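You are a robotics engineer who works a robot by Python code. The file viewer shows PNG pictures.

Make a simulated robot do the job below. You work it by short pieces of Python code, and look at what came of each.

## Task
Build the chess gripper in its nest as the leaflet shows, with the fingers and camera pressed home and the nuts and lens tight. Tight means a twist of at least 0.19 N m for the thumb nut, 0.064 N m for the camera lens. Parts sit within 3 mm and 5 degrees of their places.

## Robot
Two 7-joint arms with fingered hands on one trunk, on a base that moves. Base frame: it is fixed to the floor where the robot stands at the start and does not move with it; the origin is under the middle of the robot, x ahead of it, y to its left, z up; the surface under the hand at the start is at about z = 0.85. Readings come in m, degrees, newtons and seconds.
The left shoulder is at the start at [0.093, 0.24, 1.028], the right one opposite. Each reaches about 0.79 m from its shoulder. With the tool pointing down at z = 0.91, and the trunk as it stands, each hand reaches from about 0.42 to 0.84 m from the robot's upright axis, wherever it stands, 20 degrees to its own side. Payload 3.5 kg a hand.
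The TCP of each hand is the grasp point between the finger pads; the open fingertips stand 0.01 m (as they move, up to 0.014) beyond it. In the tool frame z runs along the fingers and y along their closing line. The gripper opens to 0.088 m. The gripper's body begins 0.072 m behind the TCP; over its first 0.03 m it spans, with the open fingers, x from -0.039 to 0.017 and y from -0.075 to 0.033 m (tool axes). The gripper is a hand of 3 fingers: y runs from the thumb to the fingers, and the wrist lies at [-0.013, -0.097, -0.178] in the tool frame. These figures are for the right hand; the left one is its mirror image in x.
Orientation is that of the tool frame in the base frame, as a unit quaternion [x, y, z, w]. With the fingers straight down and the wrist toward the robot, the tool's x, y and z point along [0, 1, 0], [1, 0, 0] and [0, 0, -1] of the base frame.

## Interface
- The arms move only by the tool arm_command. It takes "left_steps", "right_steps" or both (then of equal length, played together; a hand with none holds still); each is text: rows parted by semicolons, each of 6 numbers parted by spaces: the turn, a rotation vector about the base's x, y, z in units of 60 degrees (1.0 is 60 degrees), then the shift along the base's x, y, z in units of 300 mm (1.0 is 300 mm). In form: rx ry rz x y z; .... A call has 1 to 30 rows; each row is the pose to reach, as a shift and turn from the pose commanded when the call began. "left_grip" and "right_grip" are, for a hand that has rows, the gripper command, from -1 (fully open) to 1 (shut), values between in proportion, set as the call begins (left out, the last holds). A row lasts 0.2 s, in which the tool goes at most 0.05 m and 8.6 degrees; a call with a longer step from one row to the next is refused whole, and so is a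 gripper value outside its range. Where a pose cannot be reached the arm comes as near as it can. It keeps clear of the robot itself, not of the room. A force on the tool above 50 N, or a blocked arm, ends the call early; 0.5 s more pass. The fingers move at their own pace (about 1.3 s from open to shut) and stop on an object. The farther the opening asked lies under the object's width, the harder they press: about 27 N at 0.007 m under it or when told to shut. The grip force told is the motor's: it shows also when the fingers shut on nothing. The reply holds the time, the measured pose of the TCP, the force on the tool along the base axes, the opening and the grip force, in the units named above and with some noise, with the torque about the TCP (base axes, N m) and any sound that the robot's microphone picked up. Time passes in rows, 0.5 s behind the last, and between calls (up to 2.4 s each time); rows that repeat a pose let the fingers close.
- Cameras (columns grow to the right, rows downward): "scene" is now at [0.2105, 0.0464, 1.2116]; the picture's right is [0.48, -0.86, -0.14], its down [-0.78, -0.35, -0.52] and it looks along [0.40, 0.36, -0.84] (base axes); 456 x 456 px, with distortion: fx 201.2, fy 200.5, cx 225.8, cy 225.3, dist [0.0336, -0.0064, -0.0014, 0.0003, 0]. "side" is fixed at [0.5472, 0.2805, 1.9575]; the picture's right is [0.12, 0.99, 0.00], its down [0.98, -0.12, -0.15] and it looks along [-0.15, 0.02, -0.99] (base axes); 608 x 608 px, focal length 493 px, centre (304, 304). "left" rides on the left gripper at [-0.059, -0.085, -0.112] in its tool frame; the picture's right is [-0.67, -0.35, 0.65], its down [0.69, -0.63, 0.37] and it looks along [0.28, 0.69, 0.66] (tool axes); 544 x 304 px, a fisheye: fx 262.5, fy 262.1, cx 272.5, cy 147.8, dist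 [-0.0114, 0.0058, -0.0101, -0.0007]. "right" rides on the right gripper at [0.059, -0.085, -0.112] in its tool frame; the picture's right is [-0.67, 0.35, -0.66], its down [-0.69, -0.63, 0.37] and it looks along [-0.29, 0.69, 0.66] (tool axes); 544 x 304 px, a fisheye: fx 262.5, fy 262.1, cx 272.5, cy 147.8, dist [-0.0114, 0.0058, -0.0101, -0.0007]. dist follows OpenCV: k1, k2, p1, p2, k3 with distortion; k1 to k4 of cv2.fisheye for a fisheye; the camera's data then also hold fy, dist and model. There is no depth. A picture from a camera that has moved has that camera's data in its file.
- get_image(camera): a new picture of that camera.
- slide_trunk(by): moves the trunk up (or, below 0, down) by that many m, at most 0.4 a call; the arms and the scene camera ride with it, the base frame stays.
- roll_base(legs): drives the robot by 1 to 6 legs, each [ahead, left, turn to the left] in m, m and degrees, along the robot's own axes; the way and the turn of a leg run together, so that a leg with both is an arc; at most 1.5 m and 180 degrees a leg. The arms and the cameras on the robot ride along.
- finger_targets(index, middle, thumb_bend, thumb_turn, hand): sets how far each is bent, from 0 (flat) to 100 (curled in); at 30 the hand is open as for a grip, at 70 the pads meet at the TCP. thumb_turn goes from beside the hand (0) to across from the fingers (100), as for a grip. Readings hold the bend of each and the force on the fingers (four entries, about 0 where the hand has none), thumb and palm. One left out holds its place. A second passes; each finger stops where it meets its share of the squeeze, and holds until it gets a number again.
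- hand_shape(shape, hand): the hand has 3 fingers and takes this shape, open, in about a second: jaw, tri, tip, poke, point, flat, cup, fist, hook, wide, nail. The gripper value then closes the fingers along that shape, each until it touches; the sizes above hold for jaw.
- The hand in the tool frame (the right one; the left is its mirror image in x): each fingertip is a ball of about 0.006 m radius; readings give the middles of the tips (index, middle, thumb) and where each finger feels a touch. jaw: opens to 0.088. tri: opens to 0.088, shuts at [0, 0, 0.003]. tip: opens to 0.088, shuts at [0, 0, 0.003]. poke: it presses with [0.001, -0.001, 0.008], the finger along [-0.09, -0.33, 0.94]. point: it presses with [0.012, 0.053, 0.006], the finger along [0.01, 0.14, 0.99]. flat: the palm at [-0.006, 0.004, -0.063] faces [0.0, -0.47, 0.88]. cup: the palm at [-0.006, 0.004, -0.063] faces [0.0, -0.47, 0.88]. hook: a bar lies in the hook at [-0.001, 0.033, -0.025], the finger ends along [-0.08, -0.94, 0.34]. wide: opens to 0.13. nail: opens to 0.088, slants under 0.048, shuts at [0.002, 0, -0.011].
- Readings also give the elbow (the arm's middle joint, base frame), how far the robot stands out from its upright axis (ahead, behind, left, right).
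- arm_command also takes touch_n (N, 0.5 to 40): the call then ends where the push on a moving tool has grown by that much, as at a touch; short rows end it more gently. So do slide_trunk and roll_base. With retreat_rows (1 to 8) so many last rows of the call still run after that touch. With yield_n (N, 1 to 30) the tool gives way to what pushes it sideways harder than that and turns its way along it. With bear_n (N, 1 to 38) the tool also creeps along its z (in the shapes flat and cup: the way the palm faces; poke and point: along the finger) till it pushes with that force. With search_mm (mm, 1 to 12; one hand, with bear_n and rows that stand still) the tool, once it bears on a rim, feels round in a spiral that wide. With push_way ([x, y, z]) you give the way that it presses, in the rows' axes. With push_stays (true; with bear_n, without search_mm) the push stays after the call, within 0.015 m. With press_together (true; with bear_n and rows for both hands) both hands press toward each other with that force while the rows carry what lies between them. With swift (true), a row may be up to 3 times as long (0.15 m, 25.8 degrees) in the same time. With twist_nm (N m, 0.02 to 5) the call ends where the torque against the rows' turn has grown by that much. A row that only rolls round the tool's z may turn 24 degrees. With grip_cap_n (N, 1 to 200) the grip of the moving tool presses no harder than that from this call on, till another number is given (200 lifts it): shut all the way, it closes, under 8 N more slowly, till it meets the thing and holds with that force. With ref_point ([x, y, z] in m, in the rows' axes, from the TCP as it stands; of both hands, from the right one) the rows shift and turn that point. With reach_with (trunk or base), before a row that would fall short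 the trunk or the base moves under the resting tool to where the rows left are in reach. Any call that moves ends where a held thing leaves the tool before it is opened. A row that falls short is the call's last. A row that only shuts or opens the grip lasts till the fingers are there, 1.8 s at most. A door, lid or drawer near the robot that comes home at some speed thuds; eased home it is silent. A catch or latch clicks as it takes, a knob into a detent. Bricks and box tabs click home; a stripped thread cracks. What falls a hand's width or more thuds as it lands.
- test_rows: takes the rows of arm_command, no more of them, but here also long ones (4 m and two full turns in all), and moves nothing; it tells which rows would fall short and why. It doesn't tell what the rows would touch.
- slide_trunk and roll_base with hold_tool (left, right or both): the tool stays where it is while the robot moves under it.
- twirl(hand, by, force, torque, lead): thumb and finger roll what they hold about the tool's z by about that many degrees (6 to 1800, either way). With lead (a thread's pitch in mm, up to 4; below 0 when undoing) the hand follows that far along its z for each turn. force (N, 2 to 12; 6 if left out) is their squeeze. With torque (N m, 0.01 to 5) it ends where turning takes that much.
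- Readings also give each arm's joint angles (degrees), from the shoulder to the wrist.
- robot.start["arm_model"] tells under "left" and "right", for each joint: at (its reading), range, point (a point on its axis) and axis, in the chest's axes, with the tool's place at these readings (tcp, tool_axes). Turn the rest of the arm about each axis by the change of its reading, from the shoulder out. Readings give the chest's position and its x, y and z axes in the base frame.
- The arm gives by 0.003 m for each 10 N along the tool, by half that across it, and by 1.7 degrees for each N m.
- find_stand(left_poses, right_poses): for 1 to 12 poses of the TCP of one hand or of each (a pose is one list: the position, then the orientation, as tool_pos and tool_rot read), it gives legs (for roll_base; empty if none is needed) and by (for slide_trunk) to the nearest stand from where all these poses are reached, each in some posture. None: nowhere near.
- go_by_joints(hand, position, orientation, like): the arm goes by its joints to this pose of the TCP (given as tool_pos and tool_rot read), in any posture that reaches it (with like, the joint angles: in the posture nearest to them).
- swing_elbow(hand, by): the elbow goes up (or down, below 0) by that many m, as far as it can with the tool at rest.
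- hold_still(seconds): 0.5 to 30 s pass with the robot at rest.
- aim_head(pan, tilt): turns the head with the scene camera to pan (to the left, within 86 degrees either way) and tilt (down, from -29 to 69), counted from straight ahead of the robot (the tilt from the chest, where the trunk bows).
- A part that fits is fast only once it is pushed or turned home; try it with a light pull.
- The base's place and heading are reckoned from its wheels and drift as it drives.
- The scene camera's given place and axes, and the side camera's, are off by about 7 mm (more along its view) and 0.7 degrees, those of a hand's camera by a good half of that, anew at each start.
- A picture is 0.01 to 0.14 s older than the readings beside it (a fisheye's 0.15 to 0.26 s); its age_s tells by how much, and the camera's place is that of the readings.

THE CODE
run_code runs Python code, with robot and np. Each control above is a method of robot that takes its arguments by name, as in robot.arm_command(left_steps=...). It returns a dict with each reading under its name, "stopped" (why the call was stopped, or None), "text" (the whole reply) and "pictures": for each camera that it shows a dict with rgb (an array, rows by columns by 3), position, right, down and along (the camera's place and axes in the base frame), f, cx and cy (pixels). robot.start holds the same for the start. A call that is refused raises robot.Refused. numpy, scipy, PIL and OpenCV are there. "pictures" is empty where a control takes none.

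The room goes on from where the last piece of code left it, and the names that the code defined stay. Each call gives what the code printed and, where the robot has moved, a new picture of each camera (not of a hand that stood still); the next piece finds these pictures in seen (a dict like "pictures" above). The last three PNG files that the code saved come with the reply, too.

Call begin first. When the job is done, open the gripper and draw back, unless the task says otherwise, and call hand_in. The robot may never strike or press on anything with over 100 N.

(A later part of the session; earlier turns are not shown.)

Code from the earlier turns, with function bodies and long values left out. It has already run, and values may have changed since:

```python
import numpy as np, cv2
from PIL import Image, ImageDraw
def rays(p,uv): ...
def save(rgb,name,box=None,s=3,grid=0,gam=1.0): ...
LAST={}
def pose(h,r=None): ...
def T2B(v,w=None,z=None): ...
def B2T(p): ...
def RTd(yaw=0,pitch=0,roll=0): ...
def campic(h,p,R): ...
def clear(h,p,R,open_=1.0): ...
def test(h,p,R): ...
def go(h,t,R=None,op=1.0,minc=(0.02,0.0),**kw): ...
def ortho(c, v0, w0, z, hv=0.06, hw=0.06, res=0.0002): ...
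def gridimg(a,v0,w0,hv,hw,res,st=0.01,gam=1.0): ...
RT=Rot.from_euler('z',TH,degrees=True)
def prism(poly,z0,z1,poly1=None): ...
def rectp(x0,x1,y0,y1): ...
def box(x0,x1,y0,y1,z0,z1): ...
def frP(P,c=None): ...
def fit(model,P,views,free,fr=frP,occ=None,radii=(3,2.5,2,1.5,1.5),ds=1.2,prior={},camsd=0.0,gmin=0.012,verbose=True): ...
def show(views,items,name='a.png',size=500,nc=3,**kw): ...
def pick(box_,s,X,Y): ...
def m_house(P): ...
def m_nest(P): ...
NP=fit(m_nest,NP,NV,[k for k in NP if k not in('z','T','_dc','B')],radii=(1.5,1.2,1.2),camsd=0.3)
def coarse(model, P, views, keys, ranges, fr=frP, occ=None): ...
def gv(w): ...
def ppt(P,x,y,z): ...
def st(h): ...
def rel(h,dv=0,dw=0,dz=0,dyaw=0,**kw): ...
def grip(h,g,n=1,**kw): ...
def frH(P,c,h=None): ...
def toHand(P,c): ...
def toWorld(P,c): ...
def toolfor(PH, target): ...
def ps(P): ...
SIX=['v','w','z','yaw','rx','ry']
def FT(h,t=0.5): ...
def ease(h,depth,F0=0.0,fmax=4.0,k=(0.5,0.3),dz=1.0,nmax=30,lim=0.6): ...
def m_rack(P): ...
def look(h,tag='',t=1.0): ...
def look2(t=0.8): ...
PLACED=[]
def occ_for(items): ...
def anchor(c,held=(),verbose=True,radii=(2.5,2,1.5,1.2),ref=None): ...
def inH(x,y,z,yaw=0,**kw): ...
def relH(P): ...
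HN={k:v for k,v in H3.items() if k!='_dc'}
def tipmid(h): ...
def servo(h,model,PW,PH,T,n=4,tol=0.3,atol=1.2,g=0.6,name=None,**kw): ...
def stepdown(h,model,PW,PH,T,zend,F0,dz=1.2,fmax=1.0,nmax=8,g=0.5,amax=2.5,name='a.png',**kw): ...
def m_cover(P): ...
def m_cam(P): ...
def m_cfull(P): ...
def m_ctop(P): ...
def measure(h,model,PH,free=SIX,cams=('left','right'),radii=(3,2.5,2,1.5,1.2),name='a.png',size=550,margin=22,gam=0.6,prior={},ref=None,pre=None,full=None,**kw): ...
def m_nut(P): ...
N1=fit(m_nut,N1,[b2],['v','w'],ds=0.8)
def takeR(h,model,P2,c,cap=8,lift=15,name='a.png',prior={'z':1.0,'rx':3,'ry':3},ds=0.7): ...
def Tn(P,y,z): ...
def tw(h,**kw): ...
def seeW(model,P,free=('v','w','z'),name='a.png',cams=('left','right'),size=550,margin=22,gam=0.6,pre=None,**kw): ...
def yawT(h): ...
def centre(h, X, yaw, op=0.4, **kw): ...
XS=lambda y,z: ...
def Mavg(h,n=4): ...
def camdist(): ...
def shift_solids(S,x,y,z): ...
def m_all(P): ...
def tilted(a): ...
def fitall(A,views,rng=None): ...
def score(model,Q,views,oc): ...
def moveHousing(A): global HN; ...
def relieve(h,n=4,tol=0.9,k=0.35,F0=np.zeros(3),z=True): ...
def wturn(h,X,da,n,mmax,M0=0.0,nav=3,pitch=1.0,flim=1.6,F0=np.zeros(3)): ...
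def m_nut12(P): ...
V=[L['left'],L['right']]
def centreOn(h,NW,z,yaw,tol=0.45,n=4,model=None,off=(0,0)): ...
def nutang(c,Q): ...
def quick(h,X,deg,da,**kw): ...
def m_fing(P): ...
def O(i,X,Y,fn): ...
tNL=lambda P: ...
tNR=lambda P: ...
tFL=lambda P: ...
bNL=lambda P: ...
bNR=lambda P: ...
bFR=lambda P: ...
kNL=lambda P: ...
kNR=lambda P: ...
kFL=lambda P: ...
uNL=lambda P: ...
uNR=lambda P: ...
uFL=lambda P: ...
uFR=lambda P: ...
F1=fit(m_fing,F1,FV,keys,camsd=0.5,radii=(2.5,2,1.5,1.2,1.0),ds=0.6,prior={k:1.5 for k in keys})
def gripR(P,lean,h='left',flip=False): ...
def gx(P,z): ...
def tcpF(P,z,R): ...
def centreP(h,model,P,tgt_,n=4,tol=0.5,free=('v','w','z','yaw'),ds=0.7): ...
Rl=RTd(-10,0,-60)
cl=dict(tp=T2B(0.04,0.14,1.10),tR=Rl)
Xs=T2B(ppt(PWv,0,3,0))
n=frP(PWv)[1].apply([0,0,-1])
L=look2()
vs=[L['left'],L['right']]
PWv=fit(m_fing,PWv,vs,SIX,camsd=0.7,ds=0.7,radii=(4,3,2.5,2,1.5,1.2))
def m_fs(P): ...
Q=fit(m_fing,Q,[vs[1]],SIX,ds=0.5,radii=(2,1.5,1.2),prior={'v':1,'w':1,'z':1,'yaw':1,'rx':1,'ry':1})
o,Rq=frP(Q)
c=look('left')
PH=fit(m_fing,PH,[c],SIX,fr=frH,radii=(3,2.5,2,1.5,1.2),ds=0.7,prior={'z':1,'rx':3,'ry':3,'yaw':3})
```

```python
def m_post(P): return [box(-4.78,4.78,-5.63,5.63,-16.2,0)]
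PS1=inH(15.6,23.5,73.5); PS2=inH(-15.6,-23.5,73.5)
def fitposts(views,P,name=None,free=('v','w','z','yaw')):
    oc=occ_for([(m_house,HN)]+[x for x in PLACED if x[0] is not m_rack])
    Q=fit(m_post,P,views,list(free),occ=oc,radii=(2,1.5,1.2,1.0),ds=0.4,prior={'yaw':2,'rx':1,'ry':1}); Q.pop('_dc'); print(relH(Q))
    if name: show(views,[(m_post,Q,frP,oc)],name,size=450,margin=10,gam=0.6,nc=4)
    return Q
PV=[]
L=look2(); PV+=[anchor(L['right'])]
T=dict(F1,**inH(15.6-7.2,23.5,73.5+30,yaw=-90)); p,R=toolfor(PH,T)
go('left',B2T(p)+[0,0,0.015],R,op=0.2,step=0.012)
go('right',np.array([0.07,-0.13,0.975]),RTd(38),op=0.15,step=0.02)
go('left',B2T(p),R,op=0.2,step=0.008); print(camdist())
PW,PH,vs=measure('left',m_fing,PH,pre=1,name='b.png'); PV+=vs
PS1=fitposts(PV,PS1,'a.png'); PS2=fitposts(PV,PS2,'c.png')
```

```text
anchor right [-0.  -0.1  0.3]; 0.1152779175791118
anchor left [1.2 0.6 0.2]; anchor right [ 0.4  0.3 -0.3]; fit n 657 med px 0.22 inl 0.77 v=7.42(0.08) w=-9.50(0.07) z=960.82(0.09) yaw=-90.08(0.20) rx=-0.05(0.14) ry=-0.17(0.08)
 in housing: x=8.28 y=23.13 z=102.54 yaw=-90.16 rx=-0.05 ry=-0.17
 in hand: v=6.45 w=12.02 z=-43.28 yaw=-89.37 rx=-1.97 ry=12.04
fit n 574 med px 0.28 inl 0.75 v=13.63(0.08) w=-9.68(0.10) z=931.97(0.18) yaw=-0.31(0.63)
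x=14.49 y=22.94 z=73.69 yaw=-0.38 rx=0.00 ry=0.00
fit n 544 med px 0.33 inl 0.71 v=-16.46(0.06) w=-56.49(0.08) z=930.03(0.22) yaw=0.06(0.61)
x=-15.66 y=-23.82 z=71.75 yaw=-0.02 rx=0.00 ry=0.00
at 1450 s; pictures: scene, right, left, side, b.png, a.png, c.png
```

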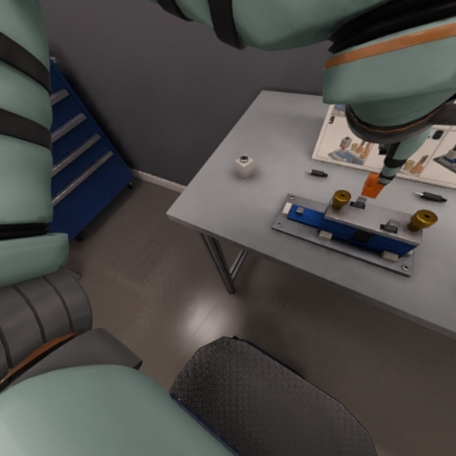

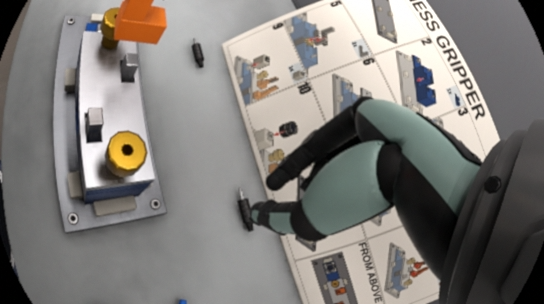

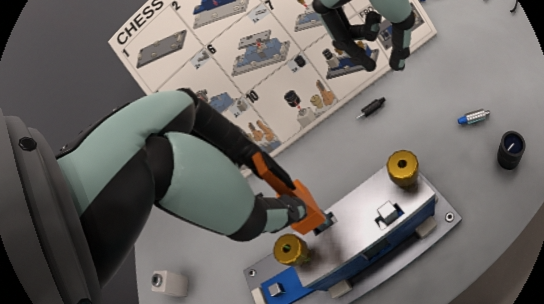

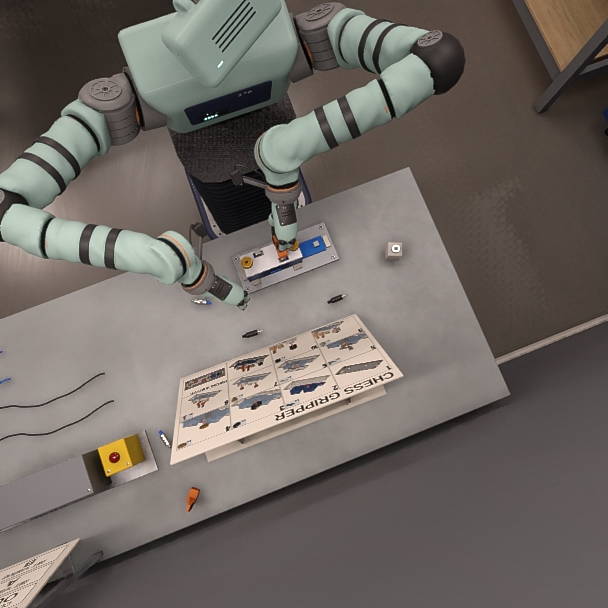

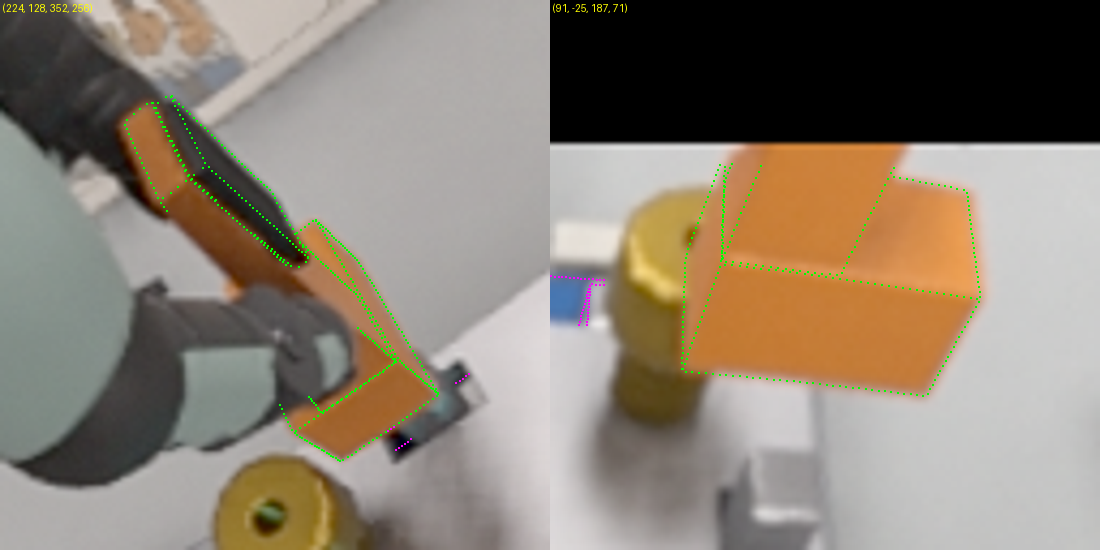

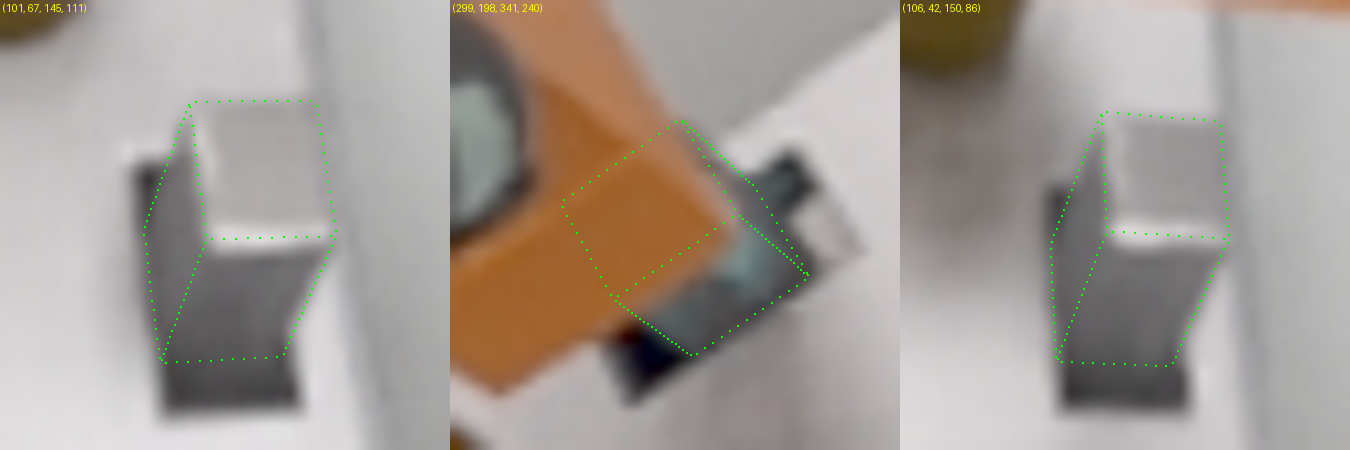

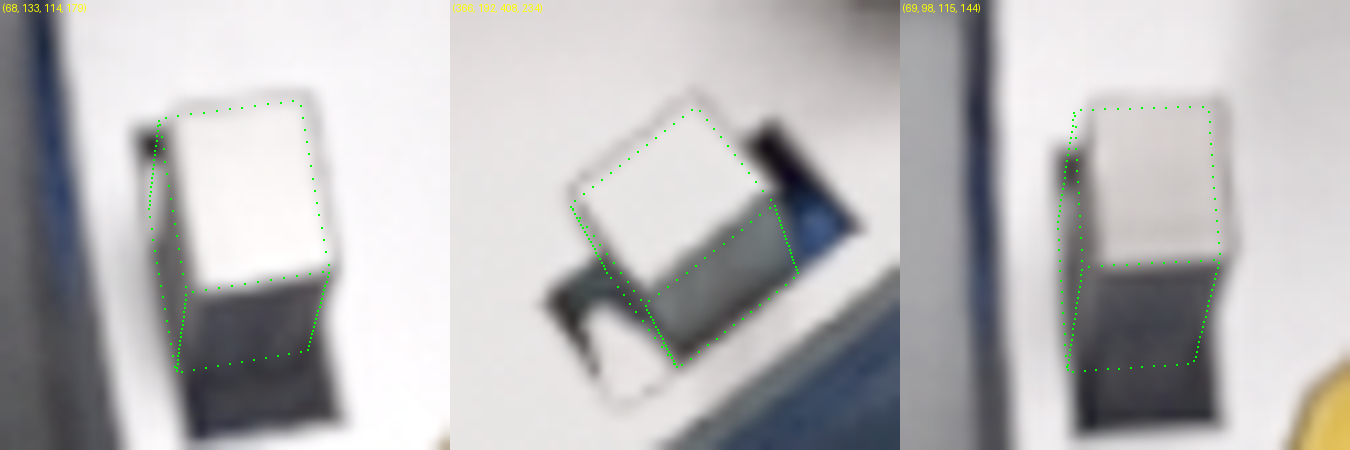

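```python
def m_body(P):
    S=m_house(HN)+[box(-24.83,24.83,-64.94,64.94,49.0,57.2)]
    return S+shift_solids(m_nut(N1),0,-53.23,57.4)+shift_solids(m_nut(N1),0,53.23,57.4)
def m_post(P): return [box(-4.78,4.78,-5.63,5.63,-16.3,-0.8),prism(rectp(-4.78,4.78,-5.63,5.63),-0.8,0,rectp(-3.98,3.98,-4.83,4.83))]
EXTRA=[]
def anchor(c,held=(),verbose=True,radii=(2.5,2,1.5,1.2),ref=None):
    P=fit(m_body,HN,[c],['v','w','z'],occ=occ_for([(m_nest,NP),(m_post,PS1),(m_post,PS2)]+EXTRA+list(held)),radii=radii,prior={'v':1,'w':1,'z':1},verbose=False,ds=1.5)
    d=np.array([P[k]-HN[k] for k in('v','w','z')])
    if verbose: print('anchor',c['cam'],d.round(1),end='; ')
    s=RT.apply(d*1e-3); return dict(c,position=c['position']-s,tp=c['tp']-s)
PS1=inH(15.0,23.3,73.5); PS2=inH(-15.2,-23.6,73.5)
PV=[anchor(PV[0])]+[anchor(c,[(m_fing,PW)]) for c in PV[1:]]+[anchor(c) for c in V]
def fitposts(views,P,name=None,free=('v','w'),held=[]):
    oc=occ_for([(m_body,HN)]+held+EXTRA)
    Q=fit(m_post,P,views,list(free),occ=oc,radii=(1.5,1.2,1.0),ds=0.4,prior={'yaw':2,'rx':1,'ry':1,'z':0.3}); Q.pop('_dc'); print(relH(Q))
    if name: show(views,[(m_post,Q,frP,oc)],name,size=380,margin=8,gam=0.6,nc=5)
    return Q
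PS1=fitposts([PV[i] for i in(0,2,3,4)],PS1,'a.png',free=('v','w','z','yaw')); PS2=fitposts([PV[i] for i in (0,1,2,4)],PS2,'c.png',free=('v','w','z','yaw'))
```

```text
anchor right [ 0.1  0.1 -0.2]; anchor left [-0.2 -0.   0.1]; anchor right [ 0.3 -0.  -0.3]; anchor left [ 0.2 -0.6 -0.2]; anchor right [-0.2  0.4  0.9]; fit n 1397 med px 0.36 inl 0.70 v=13.63(0.04) w=-9.44(0.05) z=932.17(0.08) yaw=0.73(0.47)
x=14.49 y=23.18 z=73.89 yaw=0.65 rx=0.00 ry=0.00
fit n 1430 med px 0.34 inl 0.73 v=-15.76(0.04) w=-56.52(0.04) z=932.39(0.12) yaw=3.66(0.39)
x=-14.96 y=-23.86 z=74.12 yaw=3.58 rx=0.00 ry=0.00
at 1450 s; pictures: a.png, c.png
```

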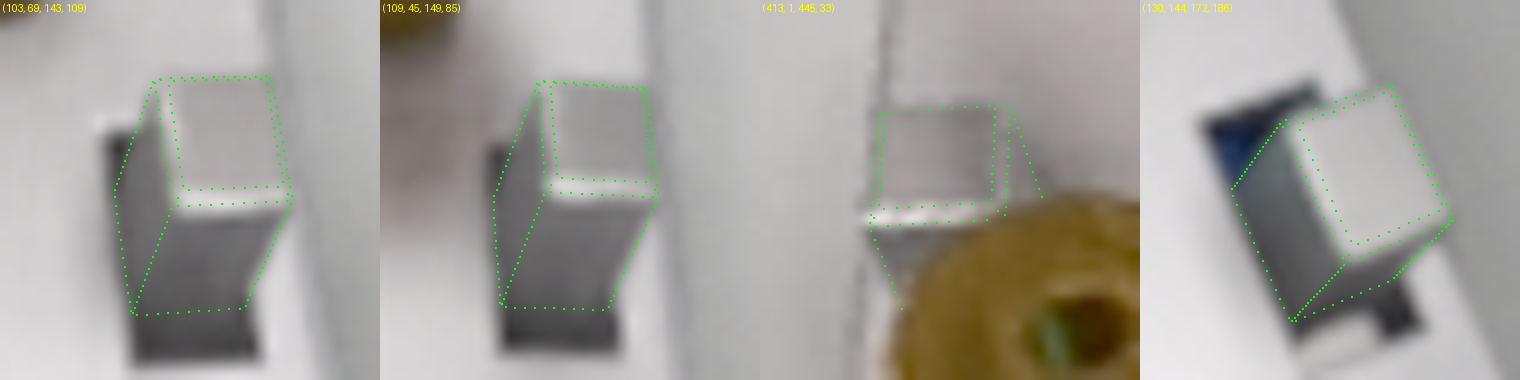

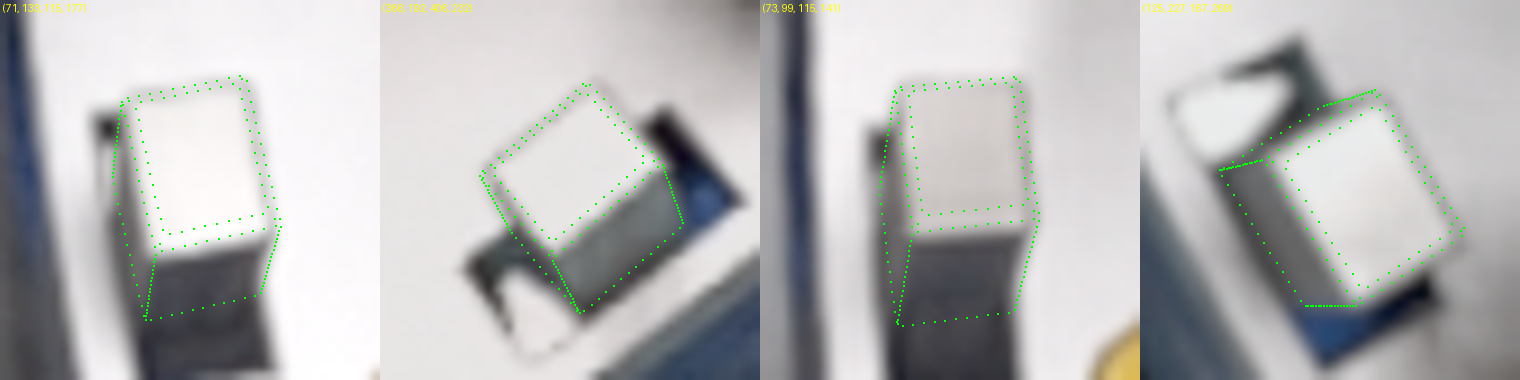

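```python
PS1=inH(14.5,23.2,73.6); PS2=inH(-15.0,-23.8,73.6)
go('right',np.array([0.07,-0.115,0.97]),RTd(38),op=0.15,step=0.02); print(camdist())
TF=lambda z: inH(14.5-7.2,23.2,z,yaw=-90)
PW,PH,vs=servo('left',m_fing,PW,PH,TF(77.5),n=4,tol=0.3,atol=1.0,name='b.png')
F0=FT('left')[0]; print(F0)
PW,PH,vs=stepdown('left',m_fing,PW,PH,TF(60),HN['z']+69,-0.2,dz=1.0,fmax=0.9,nmax=9,amax=3)
st('left')
```

```text
0.1039095532347311
anchor left [ 1.4  0.7 -0. ]; anchor right [ 1.3  0.7 -0.5];  in housing: x=7.10 y=22.27 z=78.55 yaw=-90.18 rx=-0.10 ry=-0.22
 in hand: v=5.76 w=11.68 z=-42.76 yaw=-89.38 rx=-1.94 ry=11.99
anchor left [ 1.  -0.  -0.4]; anchor right [1.3 0.7 0. ];  in housing: x=8.31 y=22.90 z=76.57 yaw=-90.11 rx=0.35 ry=-0.07
 in hand: v=5.97 w=11.90 z=-43.50 yaw=-89.33 rx=-1.96 ry=11.96
anchor left [0.8 0.1 0.4]; anchor right [ 1.3  0.7 -0.4];  in housing: x=7.33 y=24.20 z=78.22 yaw=-90.05 rx=0.07 ry=0.43
 in hand: v=5.99 w=11.78 z=-43.02 yaw=-89.26 rx=-1.85 ry=12.00
anchor left [ 0.6  0.1 -0.9]; anchor right [ 1.3  0.7 -0.1];  in housing: x=6.66 y=23.20 z=77.33 yaw=-90.33 rx=-0.23 ry=-0.13
 in hand: v=5.88 w=11.82 z=-43.26 yaw=-89.62 rx=-1.92 ry=12.03
[-0.1565  0.236   0.11  ]
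anchor left [0.6 0.7 0.3]; anchor right [1.3 0.7 0. ];  in housing: x=7.50 y=22.64 z=75.91 yaw=-89.80 rx=0.01 ry=-0.25
 in hand: v=6.06 w=11.79 z=-43.29 yaw=-89.04 rx=-1.60 ry=11.91
   F [ 0.2  0.2 -0.1]
anchor left [ 0.6 -0.1 -0.7]; anchor right [1.3 0.7 0.1];  in housing: x=6.73 y=23.38 z=74.70 yaw=-90.02 rx=0.07 ry=-0.22
 in hand: v=6.19 w=11.94 z=-43.51 yaw=-89.29 rx=-1.62 ry=11.98
   F [-0.1 -0.1 -0.2]
anchor left [ 0.4  0.8 -0.7]; anchor right [1.3 0.7 0.1];  in housing: x=7.68 y=22.69 z=74.26 yaw=-89.86 rx=-0.56 ry=-0.25
 in hand: v=5.96 w=11.84 z=-43.37 yaw=-89.10 rx=-2.16 ry=11.89
   F [-0.2 -0.  -0.4]
anchor left [1.3 0.1 0. ]; anchor right [ 1.3  0.7 -0.5];  in housing: x=6.97 y=22.96 z=73.36 yaw=-90.19 rx=0.00 ry=-0.78
 in hand: v=6.06 w=11.30 z=-43.12 yaw=-89.43 rx=-1.69 ry=11.40
   F [-0.3 -0.1 -0.3]
anchor left [-0.6  1.1 -0.6]; anchor right [1.2 0.7 0.2];  in housing: x=7.27 y=23.04 z=71.78 yaw=-89.97 rx=-0.41 ry=-0.78
 in hand: v=6.24 w=11.62 z=-43.87 yaw=-89.22 rx=-2.08 ry=11.38
   F [ 0.  -0.2 -0. ]
anchor left [ 1.3 -0.3 -0.8]; anchor right [ 1.3  0.7 -0.1];  in housing: x=7.43 y=22.96 z=70.98 yaw=-89.83 rx=-0.64 ry=-0.97
 in hand: v=6.00 w=11.38 z=-43.56 yaw=-89.04 rx=-2.24 ry=11.20
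   F [-0.3 -0.2 -0.4]
anchor left [ 0.6 -0.3 -0.2]; anchor right [ 1.3  0.7 -0.5];  in housing: x=7.07 y=22.89 z=71.05 yaw=-90.24 rx=-0.15 ry=-0.65
 in hand: v=5.93 w=11.40 z=-43.16 yaw=-89.46 rx=-1.84 ry=11.49
   F [ 0.2  0.1 -0.1]
anchor left [ 0.1  0.2 -0.8]; anchor right [ 1.3  0.7 -0. ];  in housing: x=7.70 y=22.84 z=69.04 yaw=-90.06 rx=-0.25 ry=-1.19
 in hand: v=5.93 w=11.18 z=-43.76 yaw=-89.28 rx=-1.90 ry=10.98
   F [-0.2 -0.2 -0.3]
anchor left [ 0.3  1.  -0.6]; anchor right [ 1.3  0.7 -0.6];  in housing: x=7.16 y=22.86 z=68.62 yaw=-90.19 rx=-0.26 ry=-0.71
 in hand: v=5.86 w=11.34 z=-43.02 yaw=-89.48 rx=-1.93 ry=11.47
   F [ 0.2 -0.2 -0.2]
left T [ -1.3 -10.4 970.3] F [ 0.2 -0.2 -0.2] M [ 0.    0.02 -0.02] w 0.0095 gf 8.0 ff [7.6, 0.0, 0.0, 0.0, 7.6, 0.1] tips [[-2.0, 9.6, 2.7], [6.8, -2.3, -48.4], [-1.2, -10.3, 1.1]]
at 1469 s; pictures: scene, right, left, side, b.png, a.png
```

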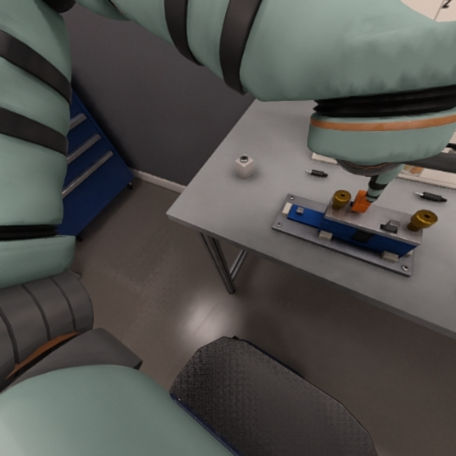

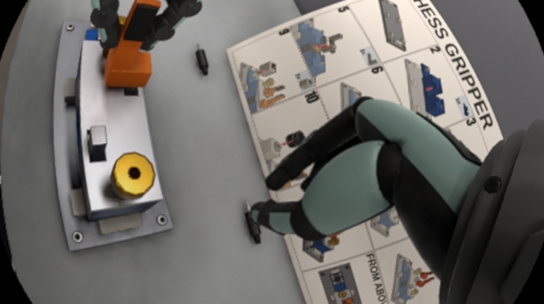

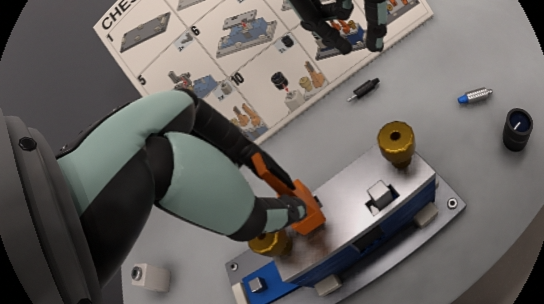

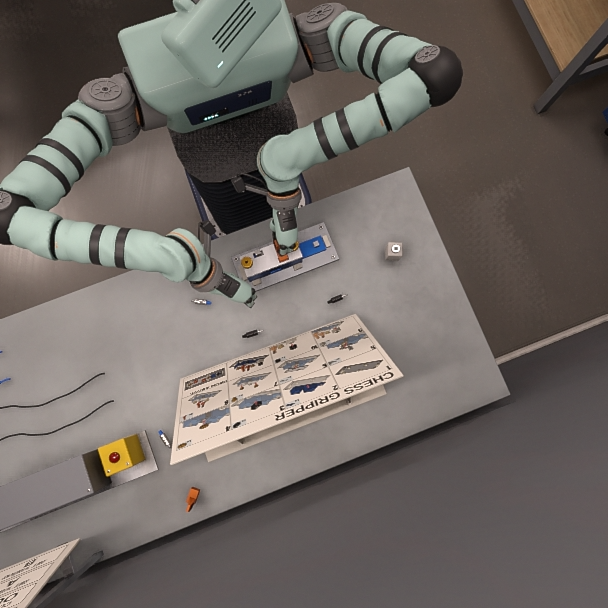

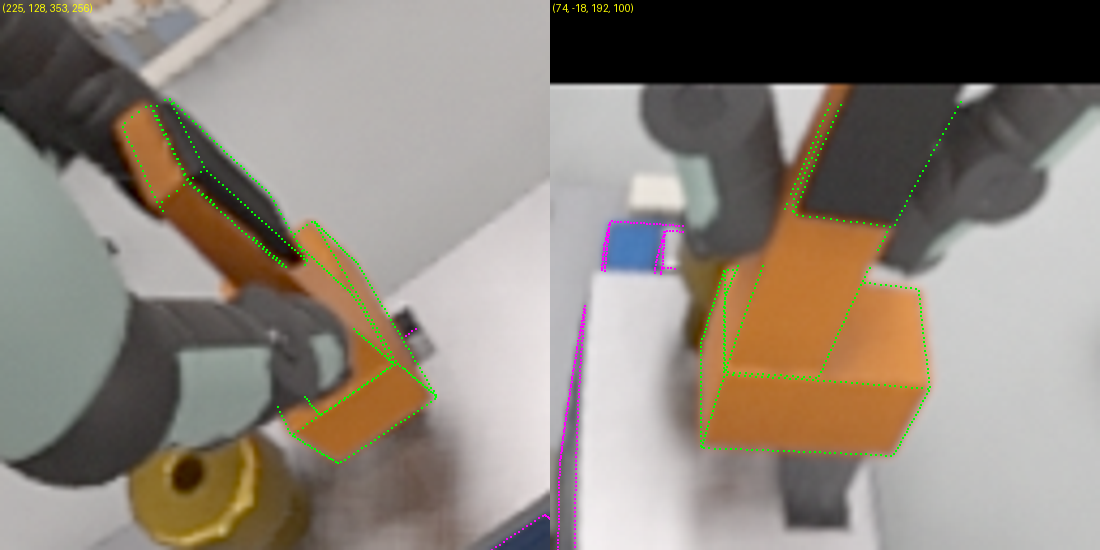

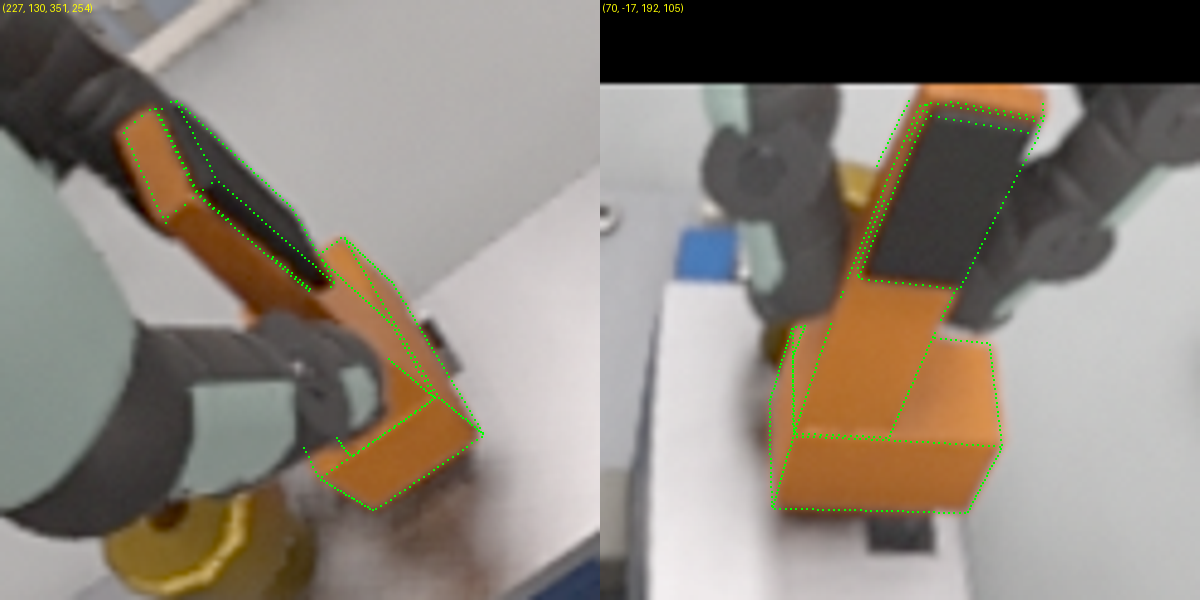

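```python
F=ease('left',14,F0=-0.2,fmax=6.0,dz=1.0,nmax=16,k=(0.4,0.4))
PW,PH,vs=measure('left',m_fing,PH,pre=1,verbose=False); st('left')
```

```text
0 [  0.3 -11.4 970. ] F [-0.4 -0.3 -0.2] M [-0.01  0.   -0.01]
1 [ -1.4 -11.6 967.6] F [0.  0.1 0.5] M [ 0.03 -0.01 -0.02]
2 [ -0.2 -10.1 967.3] F [ 0.4 -0.2 -0.4] M [-0.   -0.04 -0.02]
3 [ -0.3 -10.8 967.6] F [0.  0.2 0. ] M [ 0.01  0.03 -0.02]
4 [  0.6 -11.4 966.2] F [ 0.1 -0.1 -0.5] M [0.   0.01 0.05]
5 [ -2.1 -11.1 964.1] F [ 0.2 -0.  -0.2] M [0.   0.02 0.01]
6 [  0.1 -11.1 964. ] F [-0.  -0.2  0.1] M [0.   0.01 0.01]
7 [ -0.1 -10.5 962.9] F [-0.2 -0.2  0.1] M [ 0.03 -0.02  0.  ]
8 [ -1.1 -10.5 963.1] F [-0.7 -0.2  2.9] M [-0.02  0.01 -0.01]
   | heard: snap
9 [ -1.6 -10.7 963.1] F [-0.4 -0.   4. ] M [ 0.01 -0.    0.  ]
10 [ -1.5 -10.5 962.8] F [-1.7 -0.4  5.7] M [-0.04 -0.01  0.01]
11 [ -1.7 -11.3 962.6] F [-1.3  0.   7.5] M [ 0.04 -0.02 -0.01]
anchor left [ 0.3 -0.   0.7]; anchor right [ 1.2  1.1 -1.4];  in housing: x=7.16 y=23.23 z=61.54 yaw=-90.53 rx=1.83 ry=0.07
 in hand: v=6.97 w=11.09 z=-40.66 yaw=-89.66 rx=-0.09 ry=12.27
left T [ -1.7 -11.3 962.7] F [-1.7 -0.1  7. ] M [-0.05 -0.03  0.01] w 0.0091 gf 8.0 ff [8.3, 0.1, 0.1, 0.0, 9.4, 0.0] tips [[-0.8, 10.2, 3.4], [6.8, -2.3, -48.4], [-1.0, -10.3, 1.9]]
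at 1483 s; pictures: scene, left, side, a.png
```

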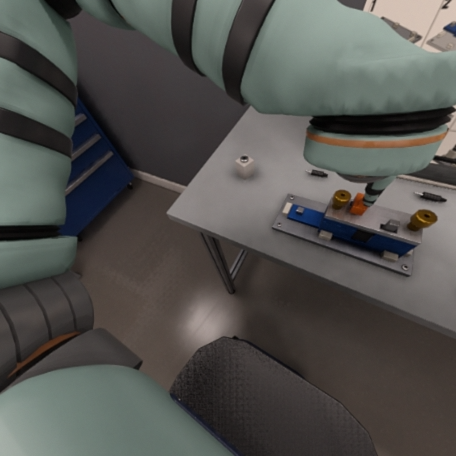

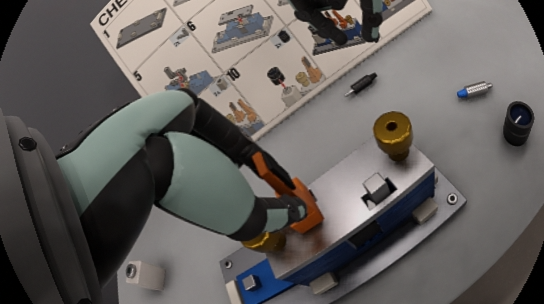

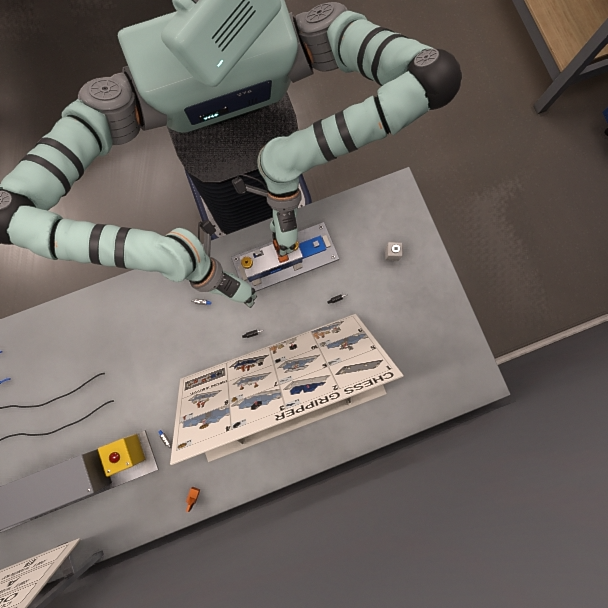

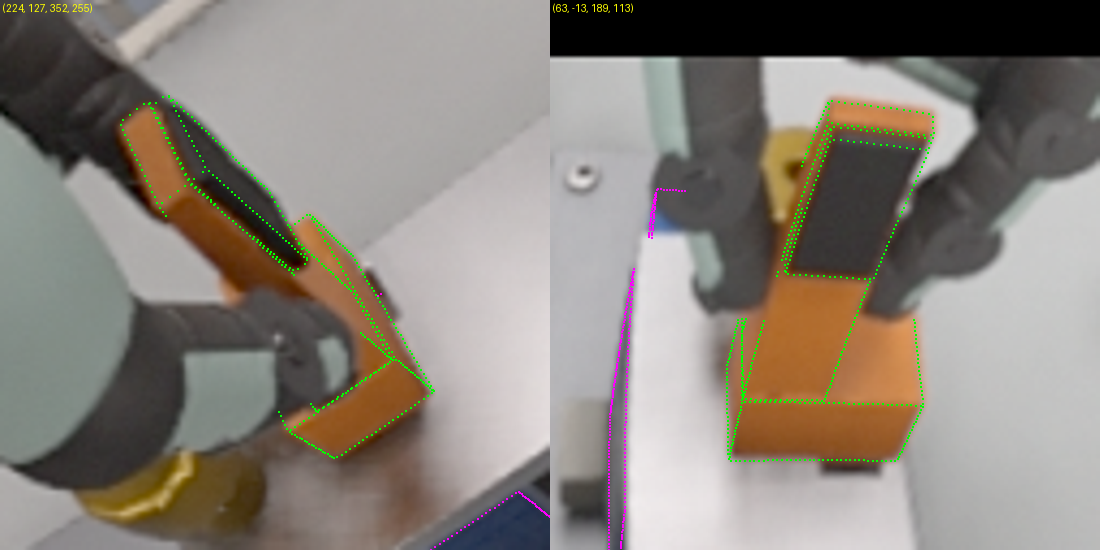

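```python
def pulltest(h,F0=0.0,fp=1.2,dz=0.7,nmax=12):
    for i in range(nmax):
        F,M=FT(h); d=np.clip(np.where(np.abs(F[:2])>0.5,F[:2],0)*0.3,-0.5,0.5)
        print(i,(B2T(pose(h)[0])*1000).round(1),F.round(1))
        if F[2]-F0<-fp: return True
        rel(h,dv=d[0],dw=d[1],dz=dz if F[2]<2 else 1.2)
    return False
print(pulltest('left',-0.2,1.1))
PW,PH,vs=measure('left',m_fing,PH,pre=1,verbose=False); st('left')
```

```text
0 [ -1.7 -11.3 962.7] [-1.5  0.1  7.6]
1 [ -1.7 -11.1 962.8] [-1.2 -0.3  5.8]
2 [ -2.2 -10.9 962. ] [-0.1 -0.3  3.7]
3 [ -2.1 -10.8 962.4] [ 0.1 -0.2  1.1]
4 [ -2.  -12.8 963.2] [ 0.8  0.  -0.4]
5 [ -2.  -12.8 963.2] [ 0.5 -0.  -0.7]
6 [ -1.8 -11.4 963.8] [ 0.7 -0.1 -0.6]
7 [ -1.8 -11.1 964.5] [ 1.2 -0.4 -2.1]
True
anchor left [0.6 0.3 0.2]; anchor right [ 1.1  0.3 -0.8];  in housing: x=6.75 y=23.12 z=62.69 yaw=-89.47 rx=1.08 ry=0.16
 in hand: v=6.61 w=11.40 z=-42.17 yaw=-88.72 rx=-0.52 ry=12.31
left T [ -1.8 -11.  964.5] F [ 1.5 -0.3 -2.2] M [ 0.01 -0.01  0.01] w 0.0093 gf 8.3 ff [8.1, 0.1, 0.0, 0.0, 6.6, 0.0] tips [[-0.8, 11.4, 3.4], [6.8, -2.3, -48.4], [-1.0, -10.3, 1.9]]
at 1491 s; pictures: scene, side, a.png
```

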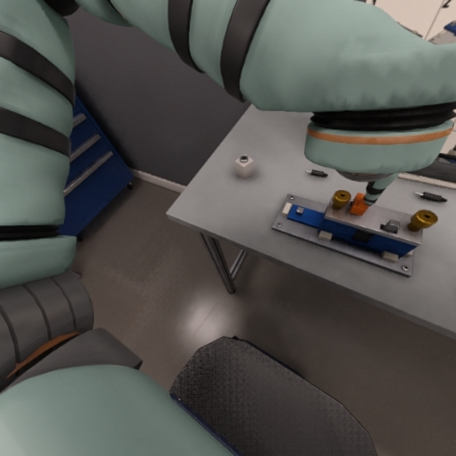

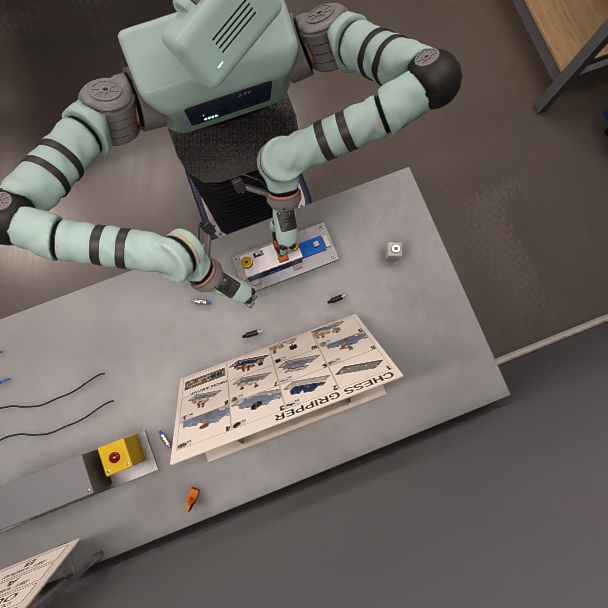

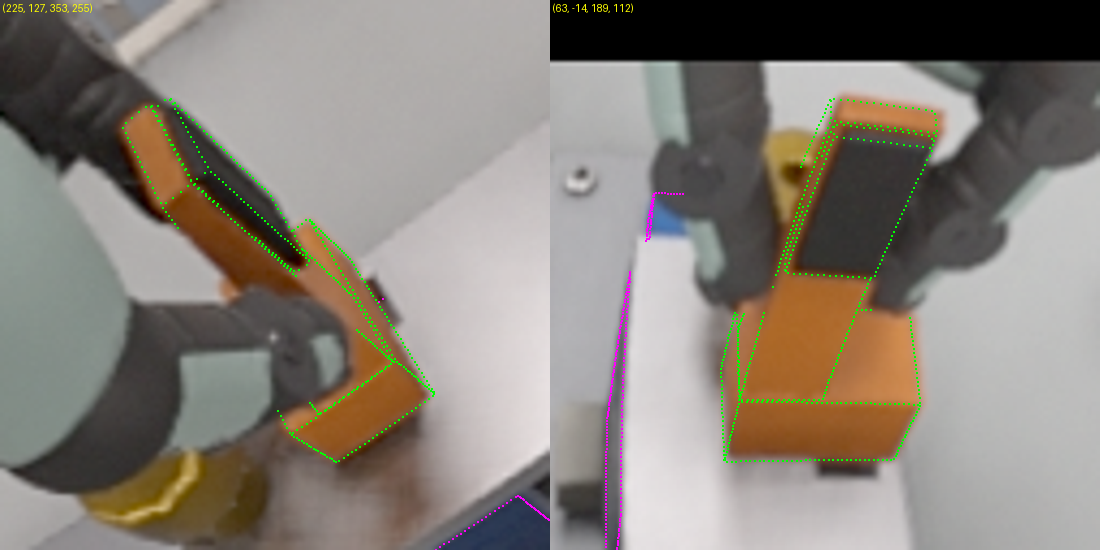

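```python
rel('left',dv=0.4,dz=-2.2); print(FT('left'))
grip('left',gv(0.03))
rel('left',dz=45,dw=3,step=0.006)
go('left',np.array([0.05,0.10,1.0]),RTd(-20),op=0.3,step=0.015)
FG1,vs=seeW(m_fing,dict(PW),SIX,name='a.png')
PLACED.append((m_fing,FG1)); EXTRA.append((m_fing,FG1))
```

```text
(array([ 0.4606,  0.4708, -0.05  ]), array([-0.022, -0.046,  0.02 ]))
left T [ -0.7 -10.5 962.4] F [ 0.1 -0.1  0. ] M [0.   0.01 0.  ] w 0.027 gf 0.1 ff [0.0, 0.0, 0.0, 0.0, 0.1, 0.0] tips [[0.0, 21.1, 4.5], [6.6, -3.4, -40.3], [-0.8, -20.9, 3.0]]
anchor left [ 0.2  0.5 -0. ]; anchor right [0.8 0.1 0.4]; fit n 992 med px 0.29 inl 0.81 v=7.42(0.06) w=-9.32(0.07) z=918.88(0.06) yaw=-90.76(0.23) rx=0.47(0.08) ry=-0.18(0.10)
 in housing: x=8.28 y=23.31 z=60.61 yaw=-90.84 rx=0.47 ry=-0.18
at 1499 s; pictures: scene, left, side, a.png
```

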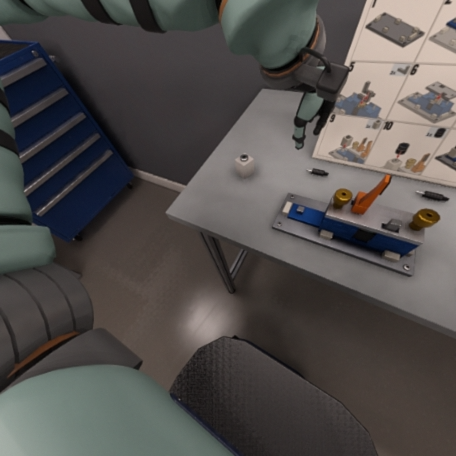

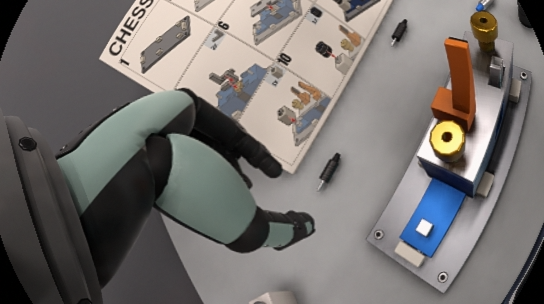

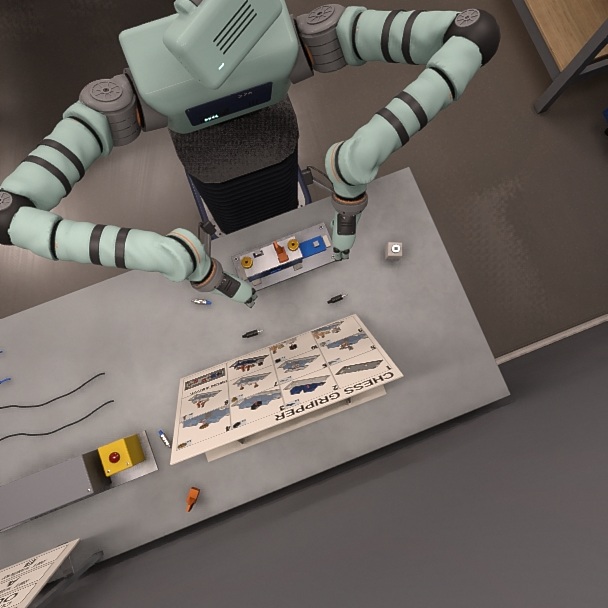

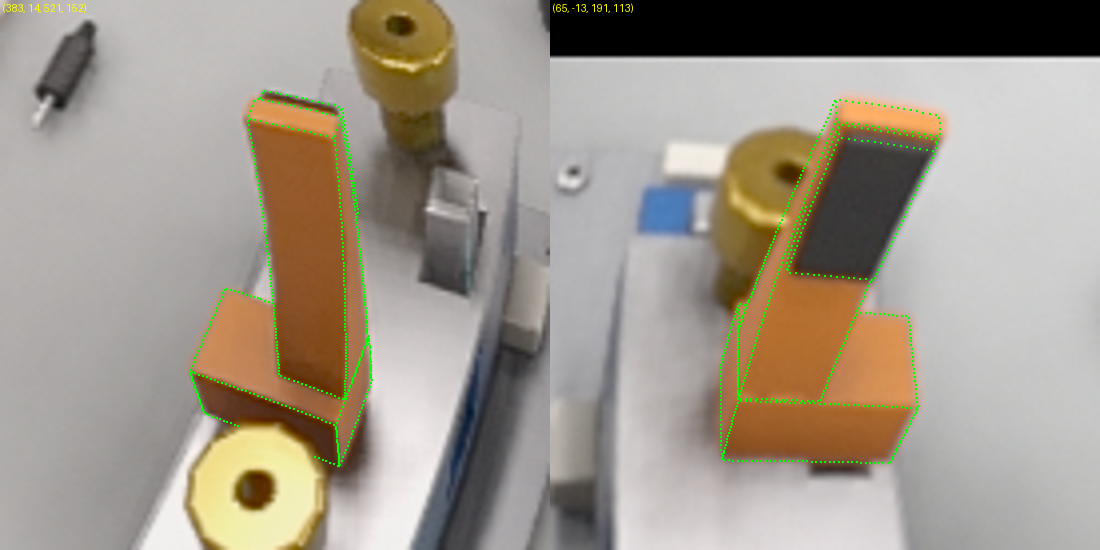

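```python
sd=dict(robot.get_image(camera='side')['pictures']['side']); sd['cam']='side'
S=[np.asarray(robot.get_image(camera='side')['pictures']['side']['rgb'],float) for i in range(4)]; sd['rgb']=np.mean(S,0)
# correct the overhead camera by the housing
Ps=coarse(m_nest,dict(NP),[sd],['v','w'],[np.arange(-20,21,2.0)]*2); Ps=fit(m_nest,Ps,[sd],['v','w','yaw'],occ=occ_for([(m_body,HN)]),ds=2)
sd2=dict(sd,position=sd['position']-RT.apply([(Ps['v']-NP['v'])/1e3,(Ps['w']-NP['w'])/1e3,0]))
save(sd['rgb'],'a.png',box=(90,400,260,540),s=7,grid=20)
a=ortho(sd2,0.33,-0.38,0.865,0.2,0.2,0.0004); Image.fromarray(np.asarray(gridimg(a,0.33,-0.38,0.2,0.2,0.0004,0.05))).save('b.png')
```

```text
fit n 615 med px 0.38 inl 0.58 v=-9.63(0.11) w=1.73(0.17) yaw=-0.14(0.10)
at 1499 s; pictures: a.png, b.png
```

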